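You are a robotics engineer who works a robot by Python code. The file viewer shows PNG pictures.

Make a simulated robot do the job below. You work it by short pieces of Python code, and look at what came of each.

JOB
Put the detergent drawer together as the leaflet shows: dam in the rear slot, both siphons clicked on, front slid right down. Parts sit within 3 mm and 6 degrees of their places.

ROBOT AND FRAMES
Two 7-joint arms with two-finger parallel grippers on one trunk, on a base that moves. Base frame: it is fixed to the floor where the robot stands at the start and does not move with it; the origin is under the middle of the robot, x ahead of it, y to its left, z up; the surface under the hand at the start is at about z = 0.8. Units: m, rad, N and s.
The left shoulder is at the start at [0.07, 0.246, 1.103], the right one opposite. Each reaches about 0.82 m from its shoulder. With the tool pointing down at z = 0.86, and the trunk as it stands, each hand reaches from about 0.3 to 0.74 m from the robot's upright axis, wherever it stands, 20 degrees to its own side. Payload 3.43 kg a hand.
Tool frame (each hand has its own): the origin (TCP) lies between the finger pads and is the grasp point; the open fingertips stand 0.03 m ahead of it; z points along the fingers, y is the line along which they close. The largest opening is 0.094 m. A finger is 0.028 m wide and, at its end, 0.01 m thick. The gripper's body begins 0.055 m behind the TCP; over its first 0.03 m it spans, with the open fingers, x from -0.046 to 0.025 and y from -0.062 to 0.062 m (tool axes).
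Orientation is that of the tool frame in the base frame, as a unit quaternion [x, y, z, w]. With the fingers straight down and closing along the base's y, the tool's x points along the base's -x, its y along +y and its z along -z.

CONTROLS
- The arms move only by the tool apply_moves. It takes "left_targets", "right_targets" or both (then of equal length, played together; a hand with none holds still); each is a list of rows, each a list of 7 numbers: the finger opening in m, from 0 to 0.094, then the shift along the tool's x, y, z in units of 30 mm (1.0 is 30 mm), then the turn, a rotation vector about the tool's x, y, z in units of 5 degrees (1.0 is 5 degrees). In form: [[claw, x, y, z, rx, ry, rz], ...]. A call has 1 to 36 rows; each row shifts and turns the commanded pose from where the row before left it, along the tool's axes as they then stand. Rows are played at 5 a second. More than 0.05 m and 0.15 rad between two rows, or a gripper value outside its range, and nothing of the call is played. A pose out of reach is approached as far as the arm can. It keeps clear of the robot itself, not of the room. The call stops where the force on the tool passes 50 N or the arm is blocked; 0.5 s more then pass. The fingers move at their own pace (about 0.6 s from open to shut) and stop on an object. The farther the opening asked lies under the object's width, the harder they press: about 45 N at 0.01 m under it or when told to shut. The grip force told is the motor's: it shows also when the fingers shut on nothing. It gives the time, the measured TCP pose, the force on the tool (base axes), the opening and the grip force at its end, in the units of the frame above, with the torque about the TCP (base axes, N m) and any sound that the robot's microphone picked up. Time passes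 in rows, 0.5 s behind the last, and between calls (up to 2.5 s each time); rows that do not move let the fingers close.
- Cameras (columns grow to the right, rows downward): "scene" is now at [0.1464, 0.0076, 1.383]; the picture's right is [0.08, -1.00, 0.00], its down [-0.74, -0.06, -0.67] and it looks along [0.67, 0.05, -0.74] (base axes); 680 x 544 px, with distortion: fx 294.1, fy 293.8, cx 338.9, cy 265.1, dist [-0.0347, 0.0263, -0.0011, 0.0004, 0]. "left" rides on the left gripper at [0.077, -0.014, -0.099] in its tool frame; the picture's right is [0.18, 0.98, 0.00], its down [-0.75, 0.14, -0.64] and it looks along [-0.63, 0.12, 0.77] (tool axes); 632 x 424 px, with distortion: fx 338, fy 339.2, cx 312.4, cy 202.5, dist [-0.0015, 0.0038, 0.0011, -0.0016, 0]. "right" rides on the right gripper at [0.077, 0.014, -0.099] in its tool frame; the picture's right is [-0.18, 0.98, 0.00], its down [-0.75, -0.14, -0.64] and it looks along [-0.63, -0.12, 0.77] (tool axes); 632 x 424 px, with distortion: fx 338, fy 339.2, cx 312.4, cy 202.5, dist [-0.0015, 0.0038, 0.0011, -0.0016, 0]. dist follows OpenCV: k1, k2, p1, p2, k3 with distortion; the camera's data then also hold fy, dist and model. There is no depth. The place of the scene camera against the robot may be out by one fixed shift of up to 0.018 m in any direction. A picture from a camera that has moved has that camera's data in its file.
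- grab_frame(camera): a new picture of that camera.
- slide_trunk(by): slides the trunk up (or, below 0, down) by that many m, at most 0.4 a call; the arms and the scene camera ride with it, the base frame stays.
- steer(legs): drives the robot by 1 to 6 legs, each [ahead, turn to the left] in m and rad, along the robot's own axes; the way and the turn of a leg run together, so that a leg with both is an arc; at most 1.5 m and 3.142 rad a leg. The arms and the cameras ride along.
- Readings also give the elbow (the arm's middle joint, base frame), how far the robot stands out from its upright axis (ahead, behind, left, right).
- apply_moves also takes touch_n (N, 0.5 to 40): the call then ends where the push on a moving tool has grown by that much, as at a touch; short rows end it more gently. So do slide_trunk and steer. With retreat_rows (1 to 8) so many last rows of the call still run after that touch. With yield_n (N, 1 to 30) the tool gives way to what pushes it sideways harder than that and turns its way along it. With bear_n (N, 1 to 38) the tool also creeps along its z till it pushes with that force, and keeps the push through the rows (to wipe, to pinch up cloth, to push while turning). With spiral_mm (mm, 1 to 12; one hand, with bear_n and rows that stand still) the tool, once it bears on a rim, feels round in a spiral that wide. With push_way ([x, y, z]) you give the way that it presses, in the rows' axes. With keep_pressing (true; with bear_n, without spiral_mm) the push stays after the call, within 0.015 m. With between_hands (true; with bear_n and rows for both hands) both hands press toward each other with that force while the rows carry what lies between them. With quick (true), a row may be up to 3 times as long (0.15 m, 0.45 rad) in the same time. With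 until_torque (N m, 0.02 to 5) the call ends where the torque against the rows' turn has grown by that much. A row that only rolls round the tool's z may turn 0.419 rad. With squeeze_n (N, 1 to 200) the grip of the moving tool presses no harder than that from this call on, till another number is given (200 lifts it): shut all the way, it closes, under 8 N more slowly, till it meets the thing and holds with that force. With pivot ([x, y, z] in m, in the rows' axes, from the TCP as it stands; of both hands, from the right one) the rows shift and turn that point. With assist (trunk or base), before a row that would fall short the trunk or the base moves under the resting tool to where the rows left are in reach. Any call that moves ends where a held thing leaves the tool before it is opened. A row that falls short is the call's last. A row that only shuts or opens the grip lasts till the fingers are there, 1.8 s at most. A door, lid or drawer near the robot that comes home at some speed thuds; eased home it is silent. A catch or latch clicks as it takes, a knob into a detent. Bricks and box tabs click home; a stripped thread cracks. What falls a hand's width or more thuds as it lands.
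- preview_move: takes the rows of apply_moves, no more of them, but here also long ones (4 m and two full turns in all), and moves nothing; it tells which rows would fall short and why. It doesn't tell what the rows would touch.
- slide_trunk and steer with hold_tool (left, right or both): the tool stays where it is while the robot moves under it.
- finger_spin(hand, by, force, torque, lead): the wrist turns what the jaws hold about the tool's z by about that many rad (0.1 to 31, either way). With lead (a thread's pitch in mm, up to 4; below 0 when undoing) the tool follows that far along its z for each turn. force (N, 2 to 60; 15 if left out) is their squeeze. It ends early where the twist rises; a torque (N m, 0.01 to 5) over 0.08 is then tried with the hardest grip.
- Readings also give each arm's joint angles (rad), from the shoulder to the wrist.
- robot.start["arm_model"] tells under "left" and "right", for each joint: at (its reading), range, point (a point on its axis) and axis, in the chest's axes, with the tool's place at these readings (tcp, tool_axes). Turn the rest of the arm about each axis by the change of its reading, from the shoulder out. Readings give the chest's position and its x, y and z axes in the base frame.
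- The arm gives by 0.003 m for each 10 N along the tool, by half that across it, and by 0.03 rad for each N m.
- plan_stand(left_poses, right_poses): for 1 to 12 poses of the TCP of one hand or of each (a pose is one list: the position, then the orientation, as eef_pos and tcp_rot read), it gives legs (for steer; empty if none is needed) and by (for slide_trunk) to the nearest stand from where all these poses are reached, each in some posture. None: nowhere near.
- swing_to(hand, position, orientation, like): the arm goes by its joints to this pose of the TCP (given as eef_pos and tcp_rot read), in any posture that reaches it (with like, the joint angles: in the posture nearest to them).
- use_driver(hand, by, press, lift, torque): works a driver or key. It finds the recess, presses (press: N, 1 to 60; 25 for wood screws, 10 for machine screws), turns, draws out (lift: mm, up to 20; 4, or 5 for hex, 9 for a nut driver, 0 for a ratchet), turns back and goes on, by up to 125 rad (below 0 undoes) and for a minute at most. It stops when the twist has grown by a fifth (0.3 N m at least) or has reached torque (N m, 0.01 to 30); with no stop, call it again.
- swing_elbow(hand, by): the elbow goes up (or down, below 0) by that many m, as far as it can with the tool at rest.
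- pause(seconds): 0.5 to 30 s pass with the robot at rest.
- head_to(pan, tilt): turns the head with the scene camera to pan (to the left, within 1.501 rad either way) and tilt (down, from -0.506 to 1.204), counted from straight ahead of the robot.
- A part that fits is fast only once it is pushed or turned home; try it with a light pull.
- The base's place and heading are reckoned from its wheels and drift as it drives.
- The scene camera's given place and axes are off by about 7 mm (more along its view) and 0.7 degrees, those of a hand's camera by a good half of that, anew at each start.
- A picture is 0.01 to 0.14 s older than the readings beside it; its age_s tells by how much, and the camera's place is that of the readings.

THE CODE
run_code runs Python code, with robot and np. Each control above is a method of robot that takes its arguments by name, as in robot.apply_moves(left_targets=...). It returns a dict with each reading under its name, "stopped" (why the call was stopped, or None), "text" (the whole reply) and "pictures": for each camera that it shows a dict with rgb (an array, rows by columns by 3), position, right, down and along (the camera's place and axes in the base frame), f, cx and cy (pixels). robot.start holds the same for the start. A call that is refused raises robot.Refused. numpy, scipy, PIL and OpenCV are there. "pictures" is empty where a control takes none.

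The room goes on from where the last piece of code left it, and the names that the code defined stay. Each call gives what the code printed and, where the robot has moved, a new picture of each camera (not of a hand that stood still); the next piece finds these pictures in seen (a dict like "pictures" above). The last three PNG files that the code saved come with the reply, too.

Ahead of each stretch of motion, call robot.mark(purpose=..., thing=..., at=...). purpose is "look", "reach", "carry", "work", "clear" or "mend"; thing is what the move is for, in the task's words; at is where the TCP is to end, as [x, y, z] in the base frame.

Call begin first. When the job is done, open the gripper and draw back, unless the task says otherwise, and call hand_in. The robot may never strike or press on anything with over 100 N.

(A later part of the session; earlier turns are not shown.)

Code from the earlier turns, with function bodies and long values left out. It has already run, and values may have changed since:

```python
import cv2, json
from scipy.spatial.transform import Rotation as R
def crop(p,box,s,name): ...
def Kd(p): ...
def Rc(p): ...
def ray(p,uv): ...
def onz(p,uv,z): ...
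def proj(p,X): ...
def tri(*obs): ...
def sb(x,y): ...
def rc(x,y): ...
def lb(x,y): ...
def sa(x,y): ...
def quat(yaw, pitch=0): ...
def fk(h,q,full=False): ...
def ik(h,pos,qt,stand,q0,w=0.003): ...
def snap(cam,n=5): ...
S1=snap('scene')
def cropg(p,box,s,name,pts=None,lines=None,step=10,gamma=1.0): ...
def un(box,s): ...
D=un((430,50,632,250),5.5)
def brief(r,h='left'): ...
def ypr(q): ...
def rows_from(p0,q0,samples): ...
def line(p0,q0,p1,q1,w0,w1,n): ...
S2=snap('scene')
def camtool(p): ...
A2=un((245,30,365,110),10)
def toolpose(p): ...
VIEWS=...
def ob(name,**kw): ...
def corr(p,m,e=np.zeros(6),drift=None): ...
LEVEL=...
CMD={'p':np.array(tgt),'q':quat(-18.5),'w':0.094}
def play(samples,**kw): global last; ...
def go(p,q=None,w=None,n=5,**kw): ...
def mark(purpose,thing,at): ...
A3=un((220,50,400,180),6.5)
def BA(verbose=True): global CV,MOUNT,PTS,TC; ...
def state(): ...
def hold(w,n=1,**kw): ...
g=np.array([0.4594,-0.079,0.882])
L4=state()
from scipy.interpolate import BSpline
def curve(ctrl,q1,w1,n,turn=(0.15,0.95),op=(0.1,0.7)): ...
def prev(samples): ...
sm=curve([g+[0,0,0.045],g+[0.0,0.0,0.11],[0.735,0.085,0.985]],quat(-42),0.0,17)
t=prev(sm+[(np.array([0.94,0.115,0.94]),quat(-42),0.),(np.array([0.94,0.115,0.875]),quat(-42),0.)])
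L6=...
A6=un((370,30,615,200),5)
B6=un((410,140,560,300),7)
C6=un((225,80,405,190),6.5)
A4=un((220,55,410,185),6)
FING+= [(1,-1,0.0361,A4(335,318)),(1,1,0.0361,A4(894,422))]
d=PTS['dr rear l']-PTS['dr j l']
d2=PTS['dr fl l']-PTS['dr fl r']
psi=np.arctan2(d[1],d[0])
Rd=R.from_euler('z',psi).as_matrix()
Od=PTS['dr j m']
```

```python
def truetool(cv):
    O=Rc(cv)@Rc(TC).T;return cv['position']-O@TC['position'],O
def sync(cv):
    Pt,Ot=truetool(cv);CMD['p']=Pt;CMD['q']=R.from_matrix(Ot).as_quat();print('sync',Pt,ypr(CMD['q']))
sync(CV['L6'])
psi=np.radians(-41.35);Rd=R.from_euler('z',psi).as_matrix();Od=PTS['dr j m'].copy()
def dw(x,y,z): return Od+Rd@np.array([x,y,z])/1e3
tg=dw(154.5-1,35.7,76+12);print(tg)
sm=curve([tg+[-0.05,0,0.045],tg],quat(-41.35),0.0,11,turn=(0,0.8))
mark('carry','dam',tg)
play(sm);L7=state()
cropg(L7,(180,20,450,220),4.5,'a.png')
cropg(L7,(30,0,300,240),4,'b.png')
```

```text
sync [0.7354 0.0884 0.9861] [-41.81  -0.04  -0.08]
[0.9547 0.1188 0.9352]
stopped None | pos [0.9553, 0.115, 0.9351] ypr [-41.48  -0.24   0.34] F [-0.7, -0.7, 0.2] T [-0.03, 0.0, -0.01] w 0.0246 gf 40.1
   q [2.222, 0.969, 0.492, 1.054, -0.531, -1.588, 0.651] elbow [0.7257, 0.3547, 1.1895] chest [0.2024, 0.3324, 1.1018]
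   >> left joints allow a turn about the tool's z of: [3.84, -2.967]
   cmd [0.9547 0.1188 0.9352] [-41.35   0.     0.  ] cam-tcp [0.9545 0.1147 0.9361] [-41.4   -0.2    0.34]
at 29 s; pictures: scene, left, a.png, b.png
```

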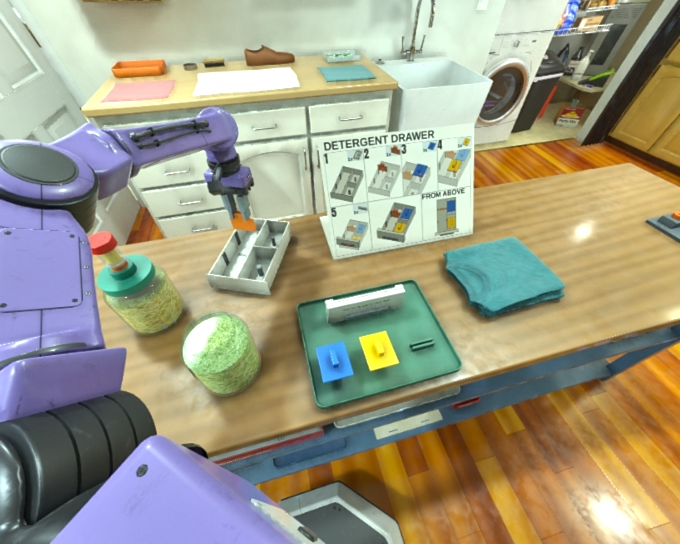

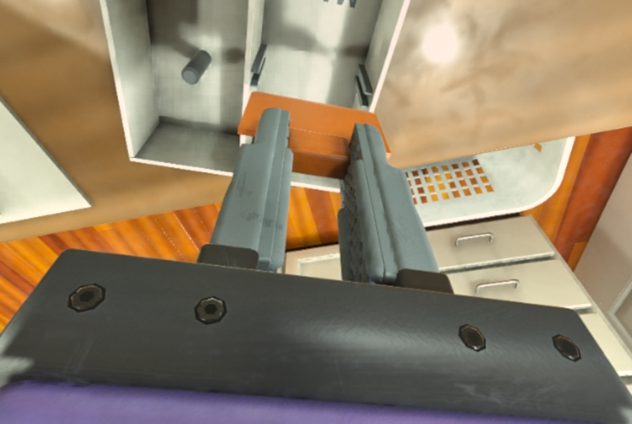

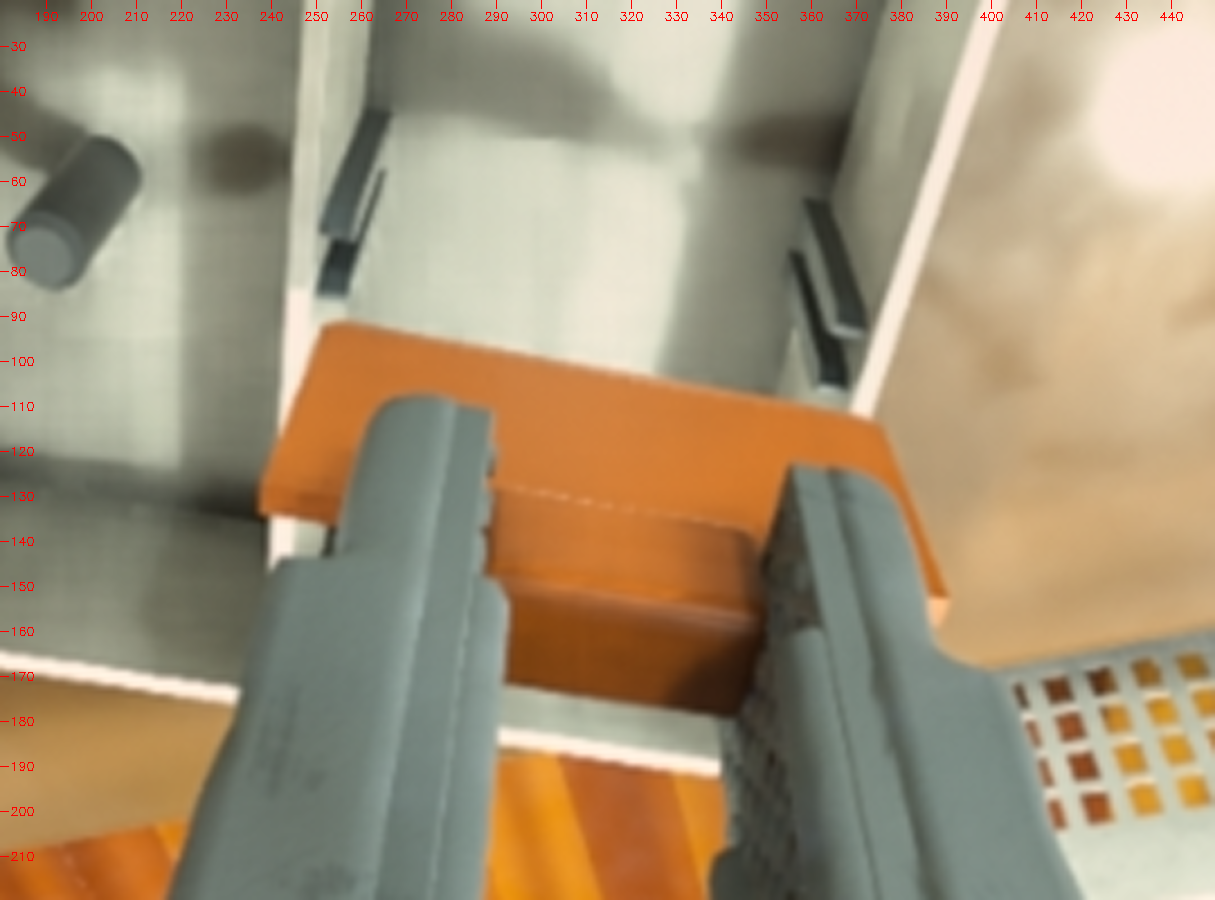

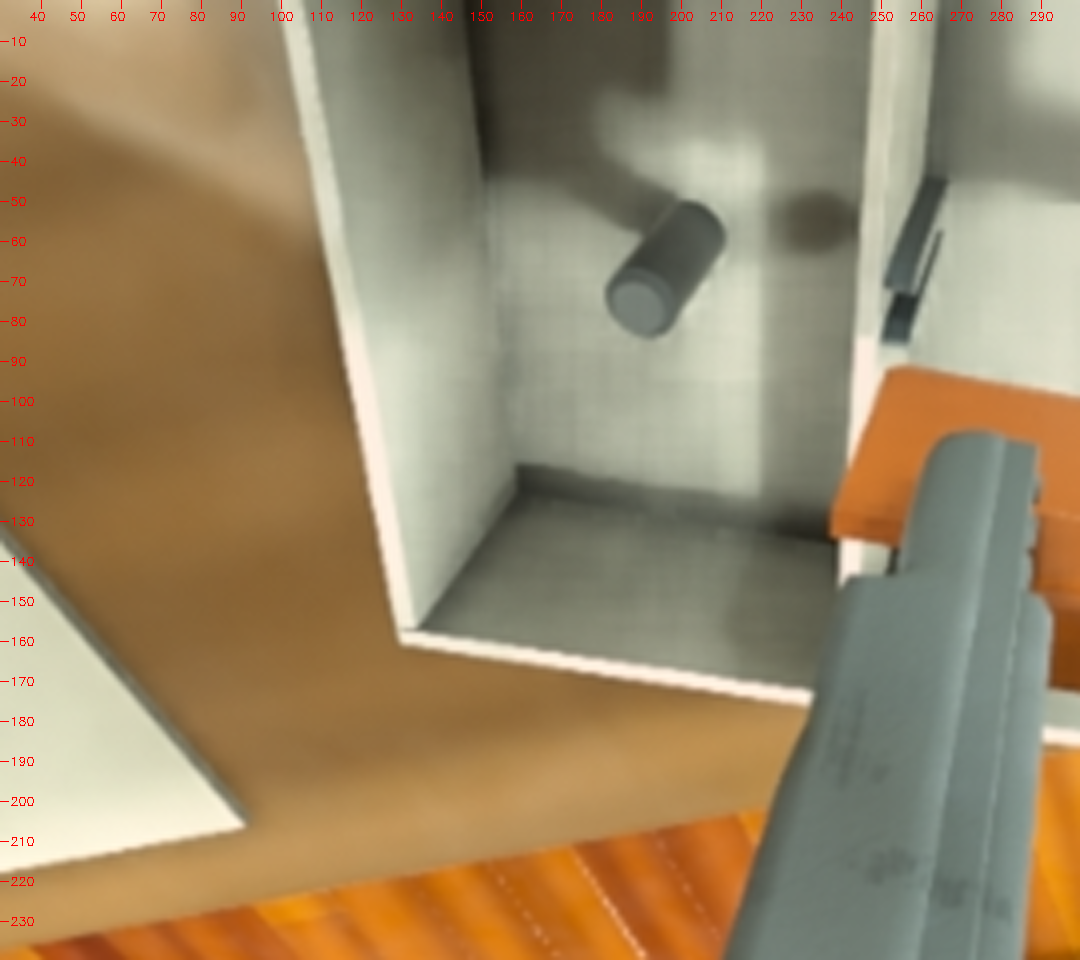

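```python
A7=un((180,20,450,220),4.5);B7=un((30,0,300,240),4)
c7=corr(L7,MOUNT['left'])
def wd(X): return (np.array(X)-Od)@Rd*1e3
for k,(uv,z) in {'m1':(A7(297,330),0),'m2':(A7(281,540),0),'l1':(A7(864,405),0),'l2':(A7(990,10),0),'rear1':(A7(10,661),0),'rear2':(A7(710,766),0),'rr':(B7(407,636),0),'r2':(B7(292,10),0),
 'ribR1':(A7(337,235),0),'ribR2':(A7(332,300),0),'ribL1':(A7(848,334),0),'ribL2':(A7(830,390),0),'post':(A7(43,254),-14),'post base':(A7(104,175),-44.5),'ribR1b':(A7(380,113),-44.5),'ribL1b':(A7(816,200),-44.5),'ribL2b':(A7(796,252),-44.5),'ribR2b':(A7(381,170),-44.5)}.items():
    print(k,wd(onz(c7,uv,Od[2]+z/1e3)))
Pt,Ot=truetool(c7)
for X in ([-0.5,-33.3,32.8],[-0.5,33.3,32.8],[-1,-33.3,75],[-1,33.3,75]): print(wd(Pt+Ot@np.array(X)/1e3))
cropg(L7,(238,38,278,100),14,'a.png');cropg(L7,(345,55,390,120),14,'b.png')
```

```text
m1 [165.0782  -4.694    0.    ]
m2 [195.0508  -5.0133   0.    ]
l1 [161.4062  67.0899   0.    ]
l2 [114.9968  66.9093   0.    ]
rear1 [222.2293 -42.2337   0.    ]
rear2 [222.2675  61.5133   0.    ]
rr [221.9444 -73.3168   0.    ]
r2 [133.4615 -73.1478   0.    ]
ribR1 [152.5275  -0.7561   0.    ]
ribR2 [160.4936  -0.7425   0.    ]
ribL1 [152.7811  62.3381   0.    ]
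ribL2 [160.2708  62.2329   0.    ]
post [167.3308 -38.9659 -14.    ]
post base [167.117  -38.5462 -44.5   ]
ribR1b [151.2894  -0.4463 -44.5   ]
ribL1b [151.2258  62.9975 -44.5   ]
ribL2b [159.0573  62.1704 -44.5   ]
ribR2b [158.9525   0.4311 -44.5   ]
[156.6977  -0.593   55.834 ]
[156.7508  66.0058  56.2324]
[157.3419  -0.3411  13.6367]
[157.395   66.2577  14.0352]
at 29 s; pictures: a.png, b.png
```

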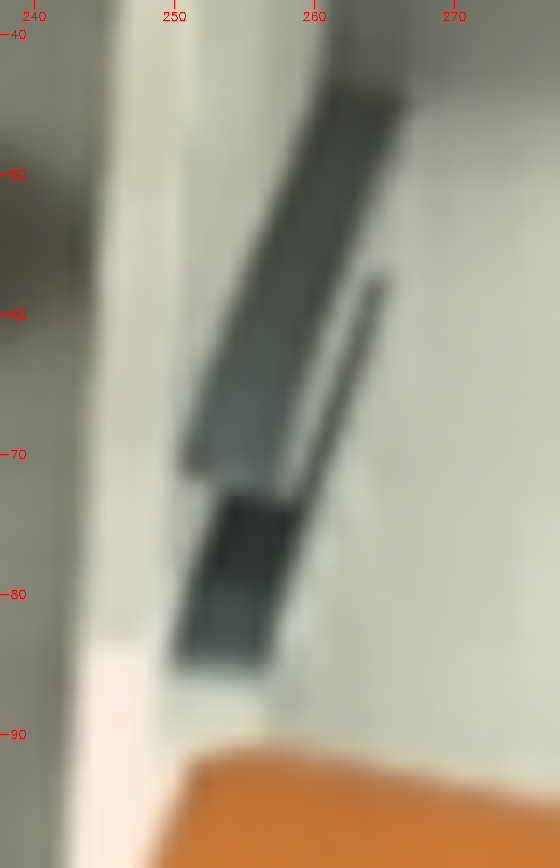

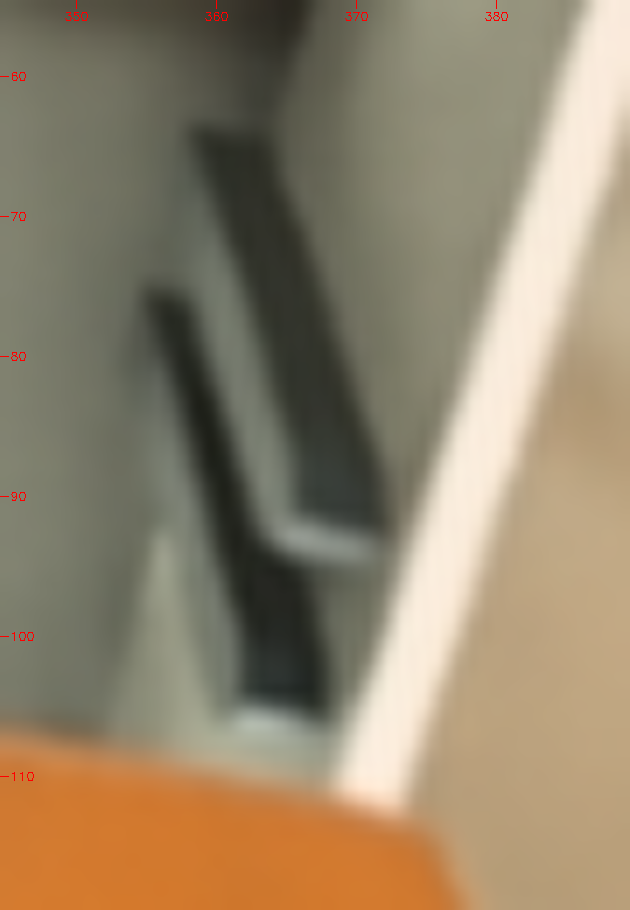

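```python
S3=snap('scene')
def shift(a,b,box):
    x0,y0,x1,y1=box;f=lambda p:cv2.cvtColor(p['rgb'][y0:y1,x0:x1],cv2.COLOR_RGB2GRAY).astype(np.float32)
    return cv2.findTransformECC(f(a),f(b),np.eye(2,3,dtype=np.float32),cv2.MOTION_TRANSLATION)[1][:,2]
print('drawer',shift(S2,S3,(200,250,285,300)),'leaflet',shift(S1,S3,(365,125,480,250)),'tray',shift(S1,S3,(295,290,400,410)))
sync(c7)
tip=np.array([-1,0,75])/1e3
def tipgoal(Xw,q): return np.array(Xw)-R.from_quat(q).apply(tip)
qd=quat(-41.35)
tg=tipgoal(dw(156.3,31.1,4.5),qd)
mark('carry','dam',tg)
go(tg,qd,0.0,3,touch_n=4);L8=state()
c8=corr(L8,MOUNT['left'])
cropg(L8,(225,30,405,150),6.5,'a.png')
```

```text
drawer [ 0.1626 -0.1523] leaflet [ 0.0862 -0.1346] tray [ 0.0637 -0.035 ]
sync [0.9545 0.1147 0.9361] [-41.4   -0.2    0.34]
stopped None | pos [0.9536, 0.1148, 0.9246] ypr [-41.33   0.24  -0.34] F [0.2, 0.6, 0.8] T [-0.03, 0.01, -0.02] w 0.0246 gf 40.0
   q [2.197, 0.969, 0.494, 1.052, -0.522, -1.569, 0.639] elbow [0.7306, 0.352, 1.1851] chest [0.2026, 0.3322, 1.1018]
   >> left joints allow a turn about the tool's z of: [3.84, -2.967]
   cmd [0.953  0.1142 0.9267] [-41.35   0.     0.  ] cam-tcp [0.9526 0.1134 0.9251] [-41.34   0.24  -0.27]
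at 31 s; pictures: scene, left, a.png
```

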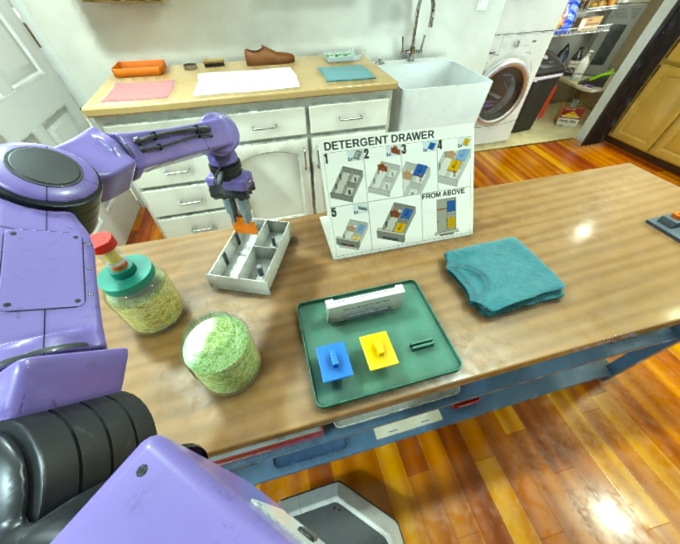

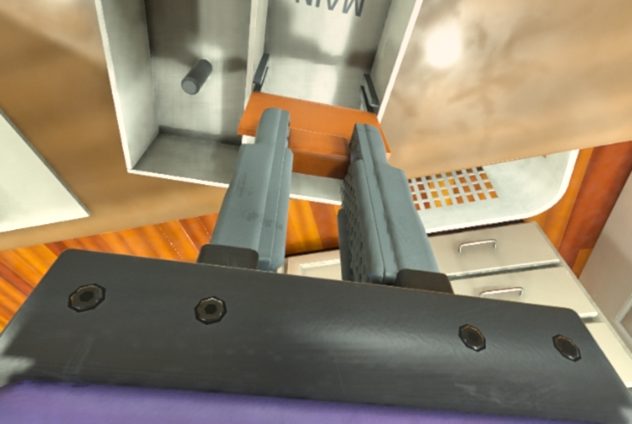

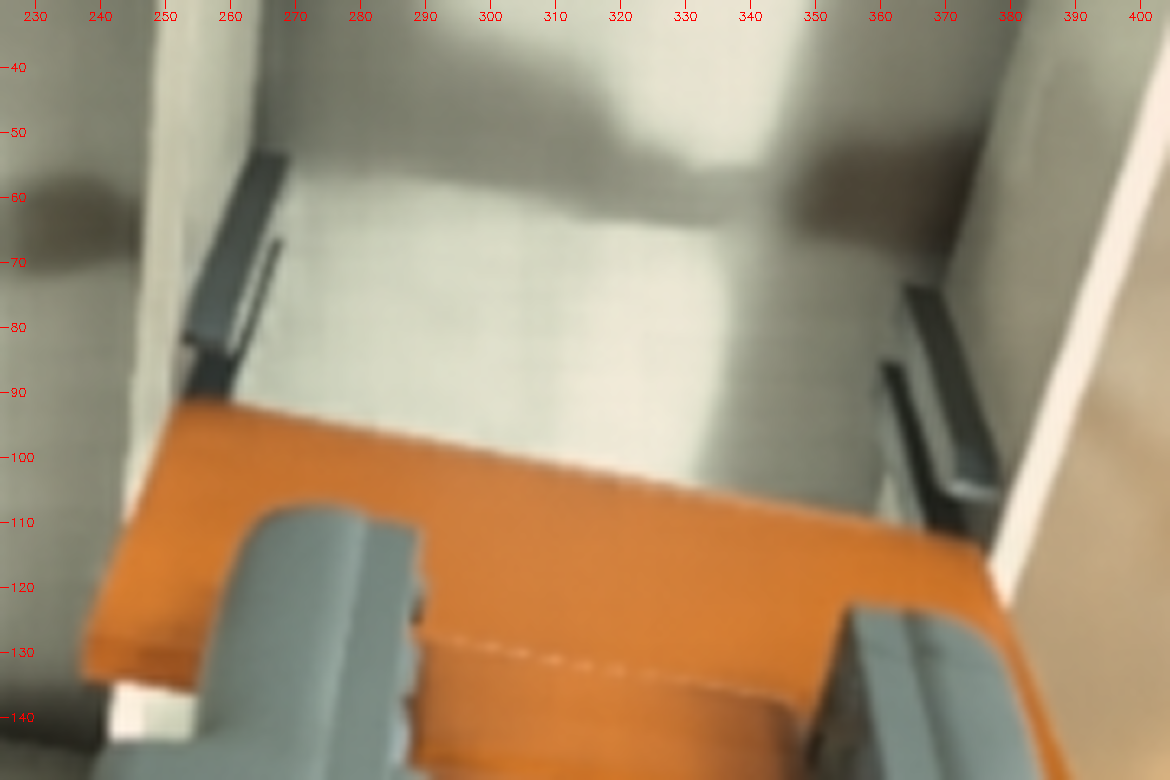

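```python
A8=un((225,30,405,150),6.5)
for k,(uv,z) in {'m1':(A8(151,370),0),'m2':(A8(127,712),0),'l1':(A8(1007,560),0),'l2':(A8(1140,110),0),
 'ribR1':(A8(205,347),0),'ribL1':(A8(972,493),0),'ribR1b':(A8(271,153),-44.5),'ribL1b':(A8(920,286),-44.5),'ribL2b':(A8(892,362),-44.5),'ribR2b':(A8(279,240),-44.5)}.items():
    print(k,wd(onz(c8,uv,Od[2]+z/1e3)))
Pt,Ot=truetool(c8)
for X in ([-0.5,-33.3,32.8],[-0.5,33.3,32.8],[-1,-33.3,75],[-1,33.3,75]): print(wd(Pt+Ot@np.array(X)/1e3))
```

```text
m1 [155.5736  -5.6348   0.    ]
m2 [186.781   -5.6318   0.    ]
l1 [157.9766  66.1847   0.    ]
l2 [122.0045  64.6604   0.    ]
ribR1 [152.9053  -1.5743   0.    ]
ribL1 [152.8638  61.4993   0.    ]
ribR1b [151.2371  -1.4211 -44.5   ]
ribL1b [151.3954  62.0011 -44.5   ]
ribL2b [159.1418  61.4191 -44.5   ]
ribR2b [159.058    0.1492 -44.5   ]
[155.9247  -3.2004  45.2466]
[155.9074  63.3989  44.9349]
[156.2498  -3.3978   3.0454]
[156.2324  63.2015   2.7337]
at 31 s; pictures: none, as the robot has not moved
```

```python
sync(c8)
tg=CMD['p']+Rd@np.array([0.0003,0.0003,-0.050])
mark('carry','dam',tg)
go(tg,None,0.0,10,touch_n=5);L9=state()
c9=corr(L9,MOUNT['left']);Pt,Ot=truetool(c9);print(wd(Pt+Ot@tip))
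cropg(L9,(190,50,440,220),4.5,'a.png')
```

```text
sync [0.9526 0.1134 0.9251] [-41.34   0.24  -0.27]
stopped stopped in row 10 (left hand): the force on the tool changed by as much as was asked; the commanded pose now lies on the row's line, as far along as the tool got | pos [0.9532, 0.1138, 0.885] ypr [-41.37   0.39  -0.27] F [0.2, 0.3, -1.0] T [0.04, 0.02, 0.01] w 0.0246 gf 39.6
   q [2.114, 0.958, 0.485, 1.042, -0.532, -1.464, 0.586] elbow [0.7314, 0.3454, 1.1708] chest [0.2029, 0.3323, 1.1016]
   >> left joints allow a turn about the tool's z of: [3.665, -2.967]
   >> stopped in row 10 (left hand): the force on the tool changed by as much as was asked; the commanded pose now lies on the row's line, as far along as the tool got
   cmd [0.953  0.1134 0.8751] [-41.34   0.24  -0.27] cam-tcp [0.9529 0.1124 0.8849] [-41.35   0.43  -0.32]
[156.8316  29.2821 -37.287 ]
at 33 s; pictures: scene, left, a.png
```

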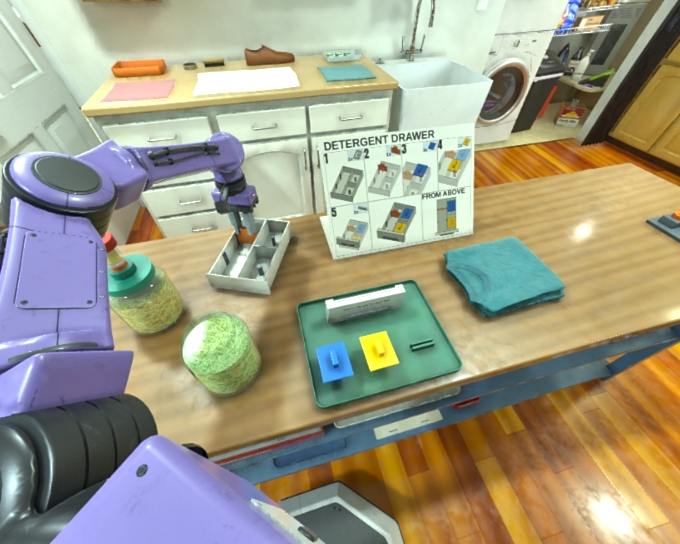

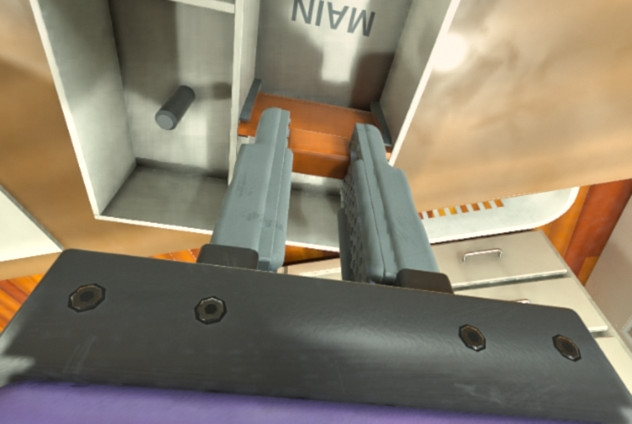

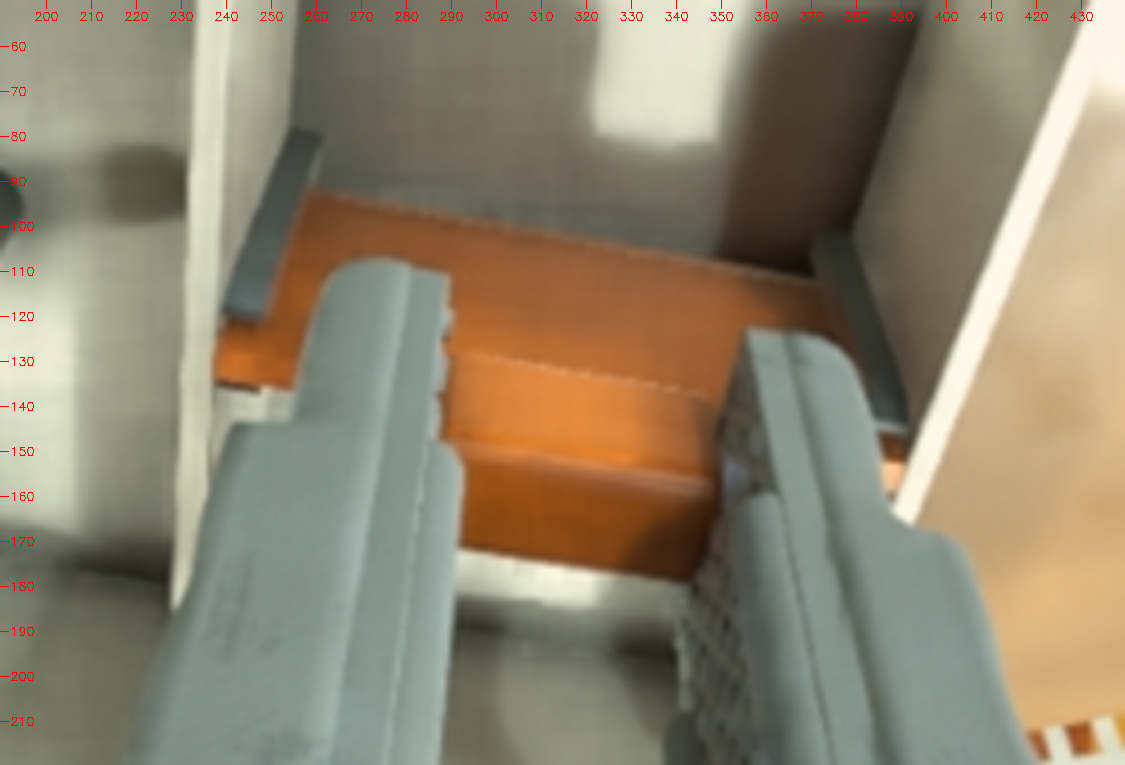

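```python
sync(c9)
mark('work','dam',CMD['p']-[0,0,0.006])
hold(0.0,5,bear_n=15);L10=state()
c10=corr(L10,MOUNT['left']);Pt,Ot=truetool(c10);print(wd(Pt+Ot@tip))
cropg(L10,(190,50,440,220),4.5,'a.png')
```

```text
sync [0.9529 0.1124 0.8849] [-41.35   0.43  -0.32]
stopped None | pos [0.9521, 0.1139, 0.8817] ypr [-41.47   0.36  -0.01] F [1.8, -1.0, 13.1] T [0.31, 0.05, 0.01] w 0.0246 gf 40.2
   q [2.1, 0.953, 0.482, 1.038, -0.534, -1.452, 0.581] elbow [0.7317, 0.3454, 1.169] chest [0.2019, 0.3319, 1.1014]
   >> left_mean force: [1.93, -0.6, 8.05]
   >> left joints allow a turn about the tool's z of: [3.665, -2.967]
   cmd [0.9529 0.1124 0.8849] [-41.35   0.43  -0.32] cam-tcp [0.9511 0.1127 0.882 ] [-41.36   0.42   0.13]
[155.3496  28.9033 -40.259 ]
at 35 s; pictures: scene, left, a.png
```

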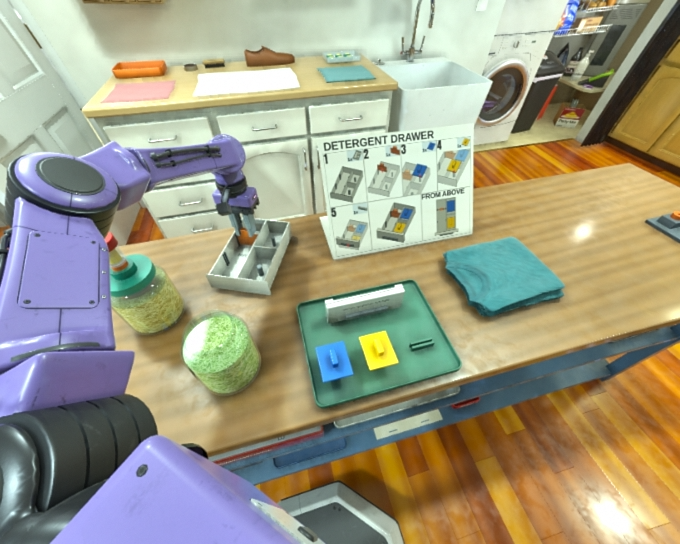

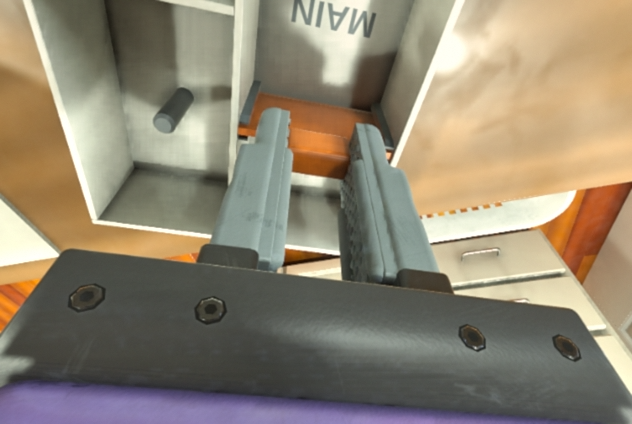

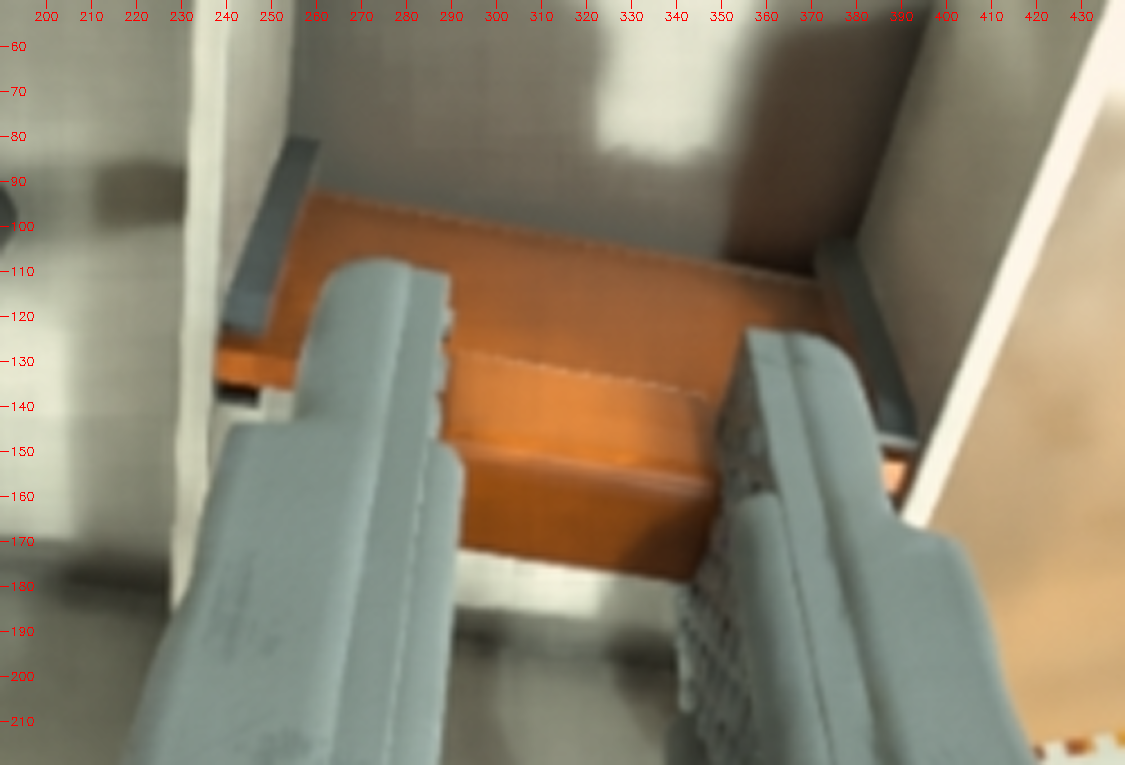

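```python
print(PTS['holder r'],PTS['holder l'])
from scipy.ndimage import map_coordinates, gaussian_filter1d
def rect(p,z,xr,yr,res=0.25):
    xs=np.arange(*xr,res);ys=np.arange(*yr,res);X,Y=np.meshgrid(xs,ys,indexing='ij')
    W=Od+np.c_[X.ravel(),Y.ravel(),np.full(X.size,z)]@Rd.T/1e3
    uv=proj(p,W).astype(np.float32)
    return cv2.remap(p['rgb'],uv[:,0].reshape(X.shape),uv[:,1].reshape(X.shape),cv2.INTER_CUBIC)
A10=un((190,50,440,220),4.5)
for z in (-2,0,2):
    print('rim',z,wd(onz(c10,A10(200,390),Od[2]+z/1e3)),wd(onz(c10,A10(928,490),Od[2]+z/1e3)))
for z in (-46,-44,-42,-40):
    print('floor',z,wd(onz(c10,A10(289,137),Od[2]+z/1e3)),wd(onz(c10,A10(857,240),Od[2]+z/1e3)),'dam',wd(onz(c10,A10(320,190),Od[2]+z/1e3)),wd(onz(c10,A10(810,275),Od[2]+z/1e3)))
cropg(L10,(280,0,390,50),10,'a.png');cropg(L8,(280,0,390,50),10,'b.png');cropg(L10,(80,70,240,240),6,'c.png')
```

```text
[ 0.4488 -0.102   0.8009] [ 0.4626 -0.0539  0.8042]
rim -2 [160.604   -6.1875  -2.    ] [158.1519  66.7389  -2.    ]
rim 0 [159.423   -5.8893   0.    ] [157.0084  65.9231   0.    ]
rim 2 [158.242   -5.5911   2.    ] [155.8649  65.1073   2.    ]
floor -46 [151.7483  -4.0798 -46.    ] [151.2445  64.1101 -46.    ] dam [157.3196  -0.0052 -46.    ] [156.6248  59.856  -46.    ]
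floor -44 [150.9656  -3.8807 -44.    ] [150.4676  63.5295 -44.    ] dam [156.4732   0.1473 -44.    ] [155.7864  59.3241 -44.    ]
floor -42 [150.183   -3.6816 -42.    ] [149.6907  62.949  -42.    ] dam [155.6268   0.2998 -42.    ] [154.948   58.7922 -42.    ]
floor -40 [149.4003  -3.4825 -40.    ] [148.9138  62.3684 -40.    ] dam [154.7805   0.4523 -40.    ] [154.1096  58.2603 -40.    ]
at 35 s; pictures: a.png, b.png, c.png
```

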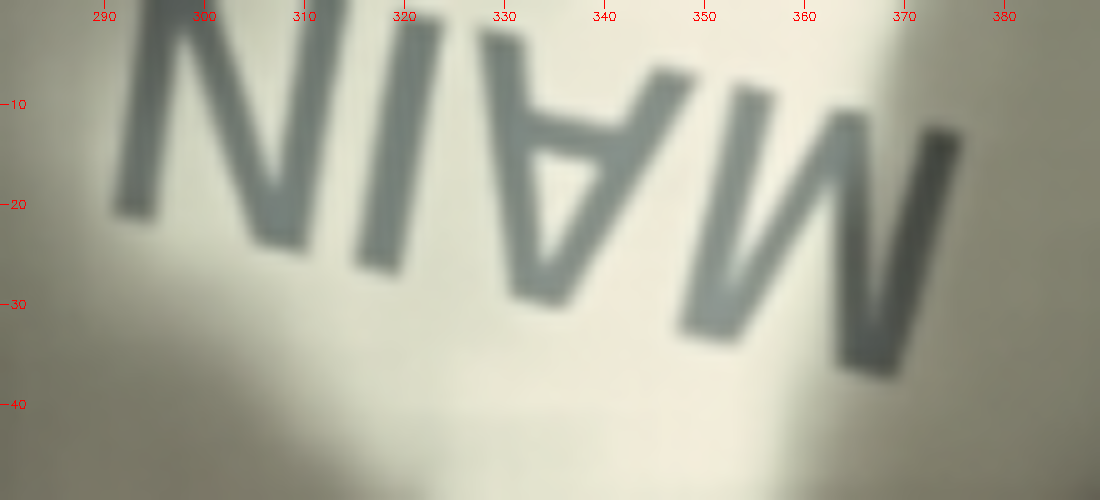

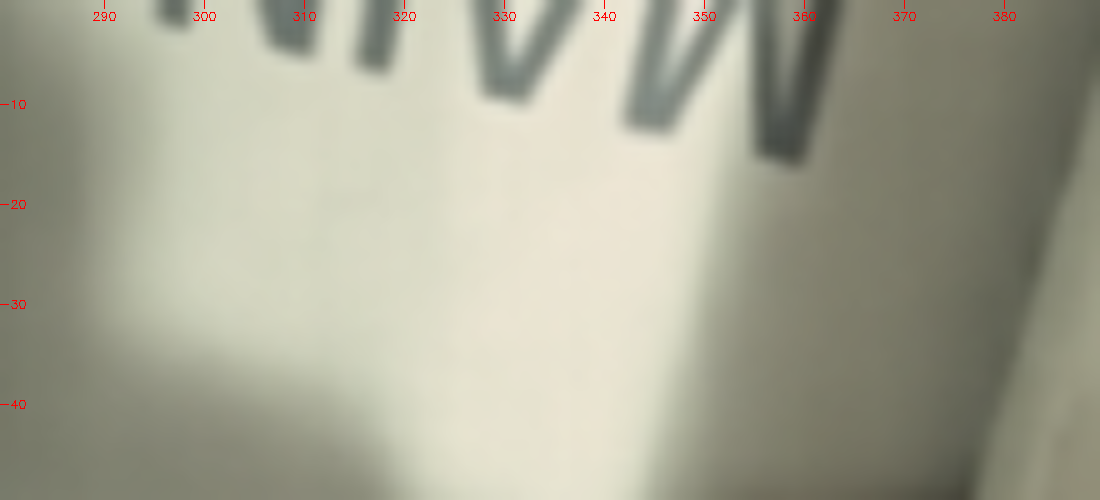

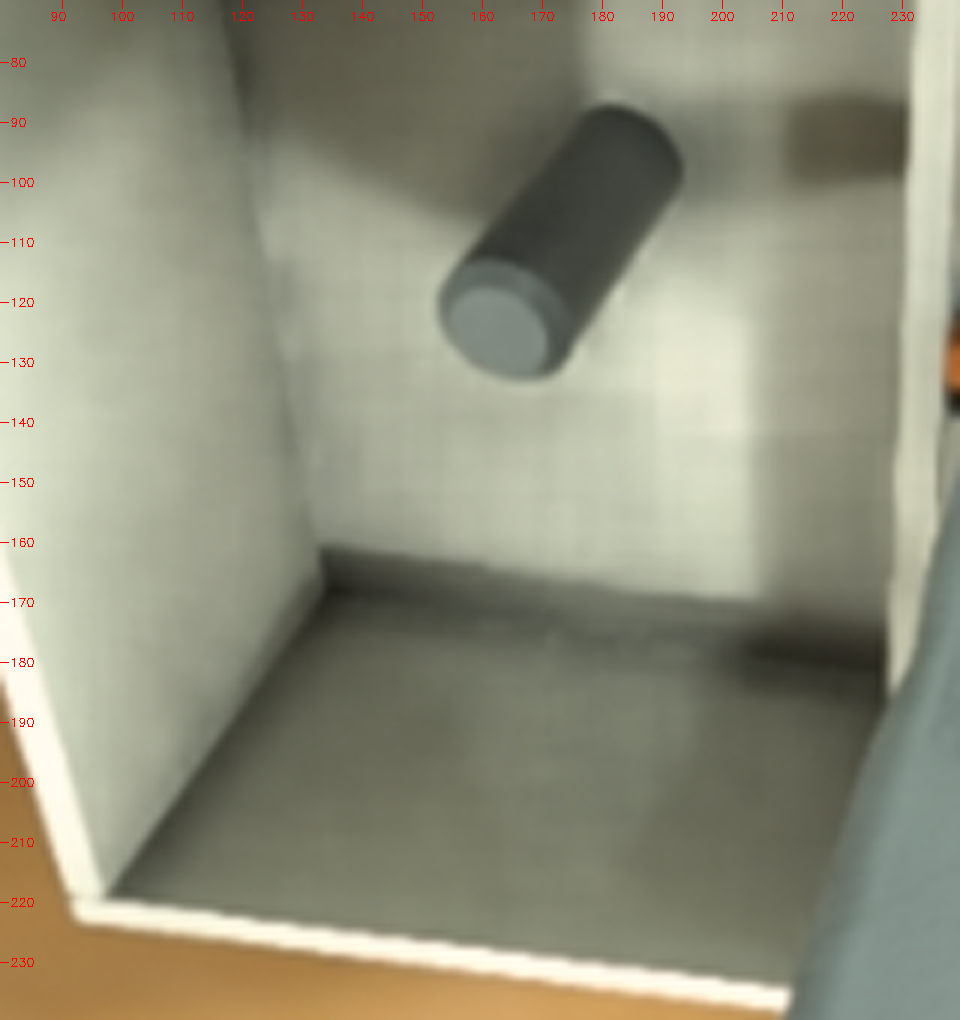

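```python
def pivot_line(piv,q1,n,d=np.zeros(3),w=0.0):
    Q0=R.from_quat(CMD['q']);rv=(Q0.inv()*R.from_quat(q1)).as_rotvec();P0=CMD['p']+Q0.apply(piv);out=[]
    for t in np.arange(1,n+1)/n:
        Q=Q0*R.from_rotvec(rv*t);out.append((P0+np.array(d)*t-Q.apply(piv),Q.as_quat(),w))
    return out
sync(c10)
sm=pivot_line([0,0,0.058],quat(-41.35,-2.3),3);sm+=[sm[-1]]*4
mark('work','dam',sm[-1][0])
play(sm,bear_n=16);L11=state()
c11=corr(L11,MOUNT['left']);Pt,Ot=truetool(c11);print(wd(Pt+Ot@tip))
cropg(L11,(190,50,440,220),4.5,'a.png')
```

```text
sync [0.9511 0.1127 0.882 ] [-41.36   0.42   0.13]
stopped None | pos [0.9529, 0.1127, 0.8817] ypr [-41.37   1.45  -0.06] F [0.6, 1.0, 15.9] T [0.27, -0.23, 0.01] w 0.0246 gf 40.0
   q [2.065, 0.93, 0.494, 0.991, -0.494, -1.484, 0.569] elbow [0.7325, 0.3353, 1.1659] chest [0.2014, 0.333, 1.1024]
   >> left_mean force: [0.03, 0.57, 15.45]
   >> left joints allow a turn about the tool's z of: [3.665, -2.967]
   cmd [0.9526 0.1115 0.8819] [-41.35   2.3   -0.  ] cam-tcp [0.9531 0.1134 0.8828] [-41.38   1.49  -0.01]
[154.9655  30.5989 -39.4227]
at 36 s; pictures: scene, a.png
```

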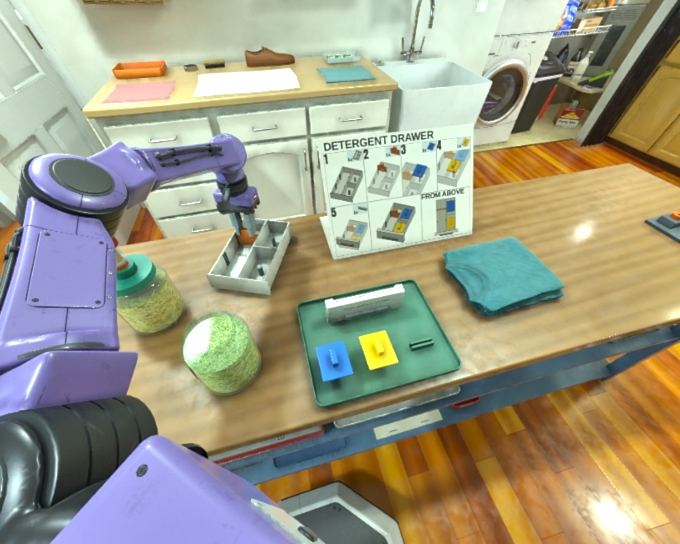

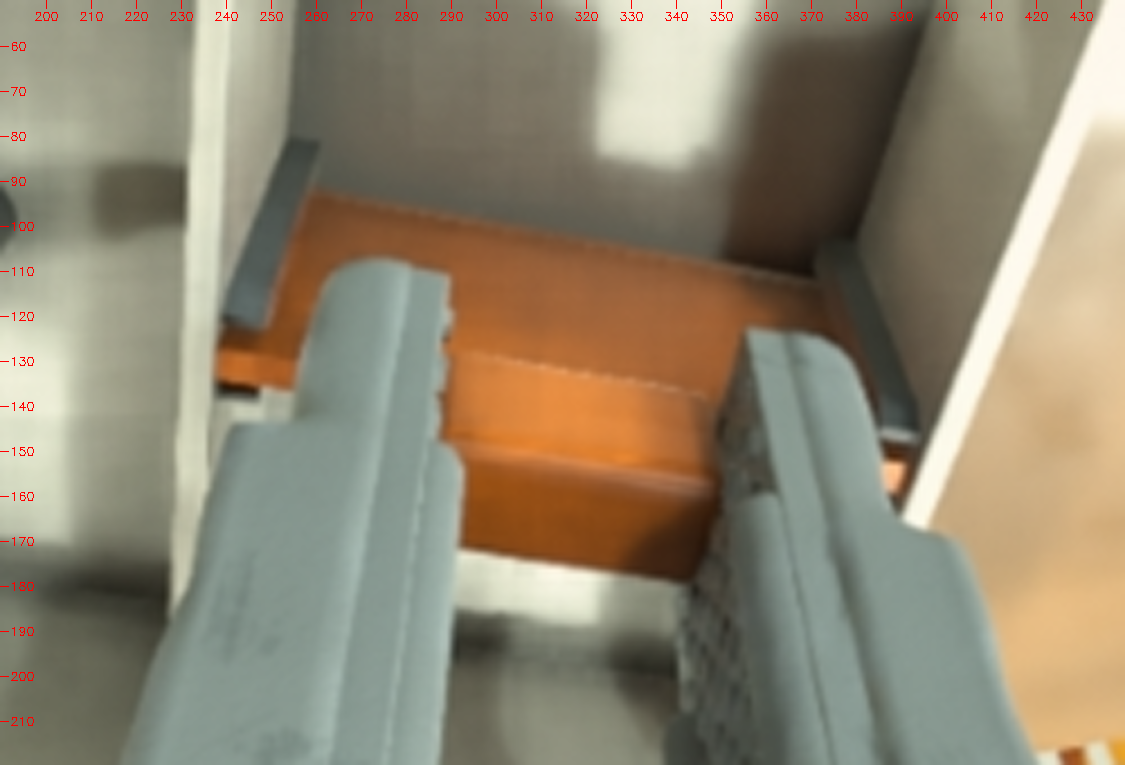

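```python
sync(c11);CMD['q']=quat(-41.35,-2.0);CMD['p']=CMD['p']-[0,0,0.005]
p=CMD['p']+[0,0,0.004]
mark('clear','dam',p+[0,0,0.06])
play([(p,CMD['q'],0.0),(p,CMD['q'],0.038)]);L12=state()
cb=np.mean([PTS['blue '+k] for k in ('nl','nr','fl','fr')],0)
def yaw4(pre):
    nl,nr,fl,fr=[PTS[pre+k] for k in (' nl',' nr',' fl',' fr')];a=fl+fr-nl-nr;b=nl+fl-nr-fr
    return np.degrees(np.arctan2(a[1],a[0])),np.degrees(np.arctan2(-b[0],b[1])),np.linalg.norm(a)/2,np.linalg.norm(b)/2
print(cb,yaw4('blue'),yaw4('yel'))
tg=np.array([cb[0],cb[1],0.915])
sm=curve([p+[0,0,0.03],p+[0,0,0.08],tg+[0.02,0,0.06],tg],quat(-16.8),0.038,19,turn=(0.12,0.9))
t=prev(sm)
if 'every row is in reach' in t:
    mark('reach','blue siphon',tg)
    play(sm);L13=state()
    cropg(L13,(210,10,420,190),6,'b.png')
cropg(L12,(190,50,440,220),4.5,'a.png')
```

```text
sync [0.9531 0.1134 0.8828] [-41.38   1.49  -0.01]
stopped None | pos [0.9537, 0.1124, 0.878] ypr [-41.37   2.05  -0.41] F [0.6, 0.2, 3.6] T [0.07, -0.07, -0.02] w 0.0377 gf 0.7
   q [2.058, 0.929, 0.496, 0.979, -0.478, -1.492, 0.564] elbow [0.7311, 0.3371, 1.1652] chest [0.2023, 0.3321, 1.1023]
   >> left joints allow a turn about the tool's z of: [3.665, -2.793]
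   cmd [0.9531 0.1134 0.8818] [-41.35   2.    -0.  ] cam-tcp [0.9547 0.1121 0.8797] [-41.35   1.99  -0.37]
[0.5183 0.1013 0.8422] (np.float64(-16.80988285566948), np.float64(-16.998474139762724), np.float64(0.07103997304902315), np.float64(0.0567388036920141)) (np.float64(-17.165194629508207), np.float64(-17.230592104089386), np.float64(0.0715288321962822), np.float64(0.0578700180738043))
max step 0.03580240840283716 0.03840747693946738
every row is in reach
stopped None | pos [0.5195, 0.1012, 0.9129] ypr [-17.02   0.31  -0.28] F [1.0, -0.2, -0.2] T [0.01, -0.03, -0.02] w 0.0376 gf 0.0
   q [2.674, 0.557, 0.478, 2.375, -0.75, -0.963, 2.115] elbow [0.6438, 0.331, 1.3181] chest [0.2039, 0.3312, 1.1021]
   >> left joints allow a turn about the tool's z of: [5.585, -2.094]
   cmd [0.5183 0.1013 0.915 ] [-16.8   0.    0. ] cam-tcp [0.5186 0.101  0.9133] [-17.07   0.29  -0.29]
at 41 s; pictures: scene, left, b.png, a.png
```

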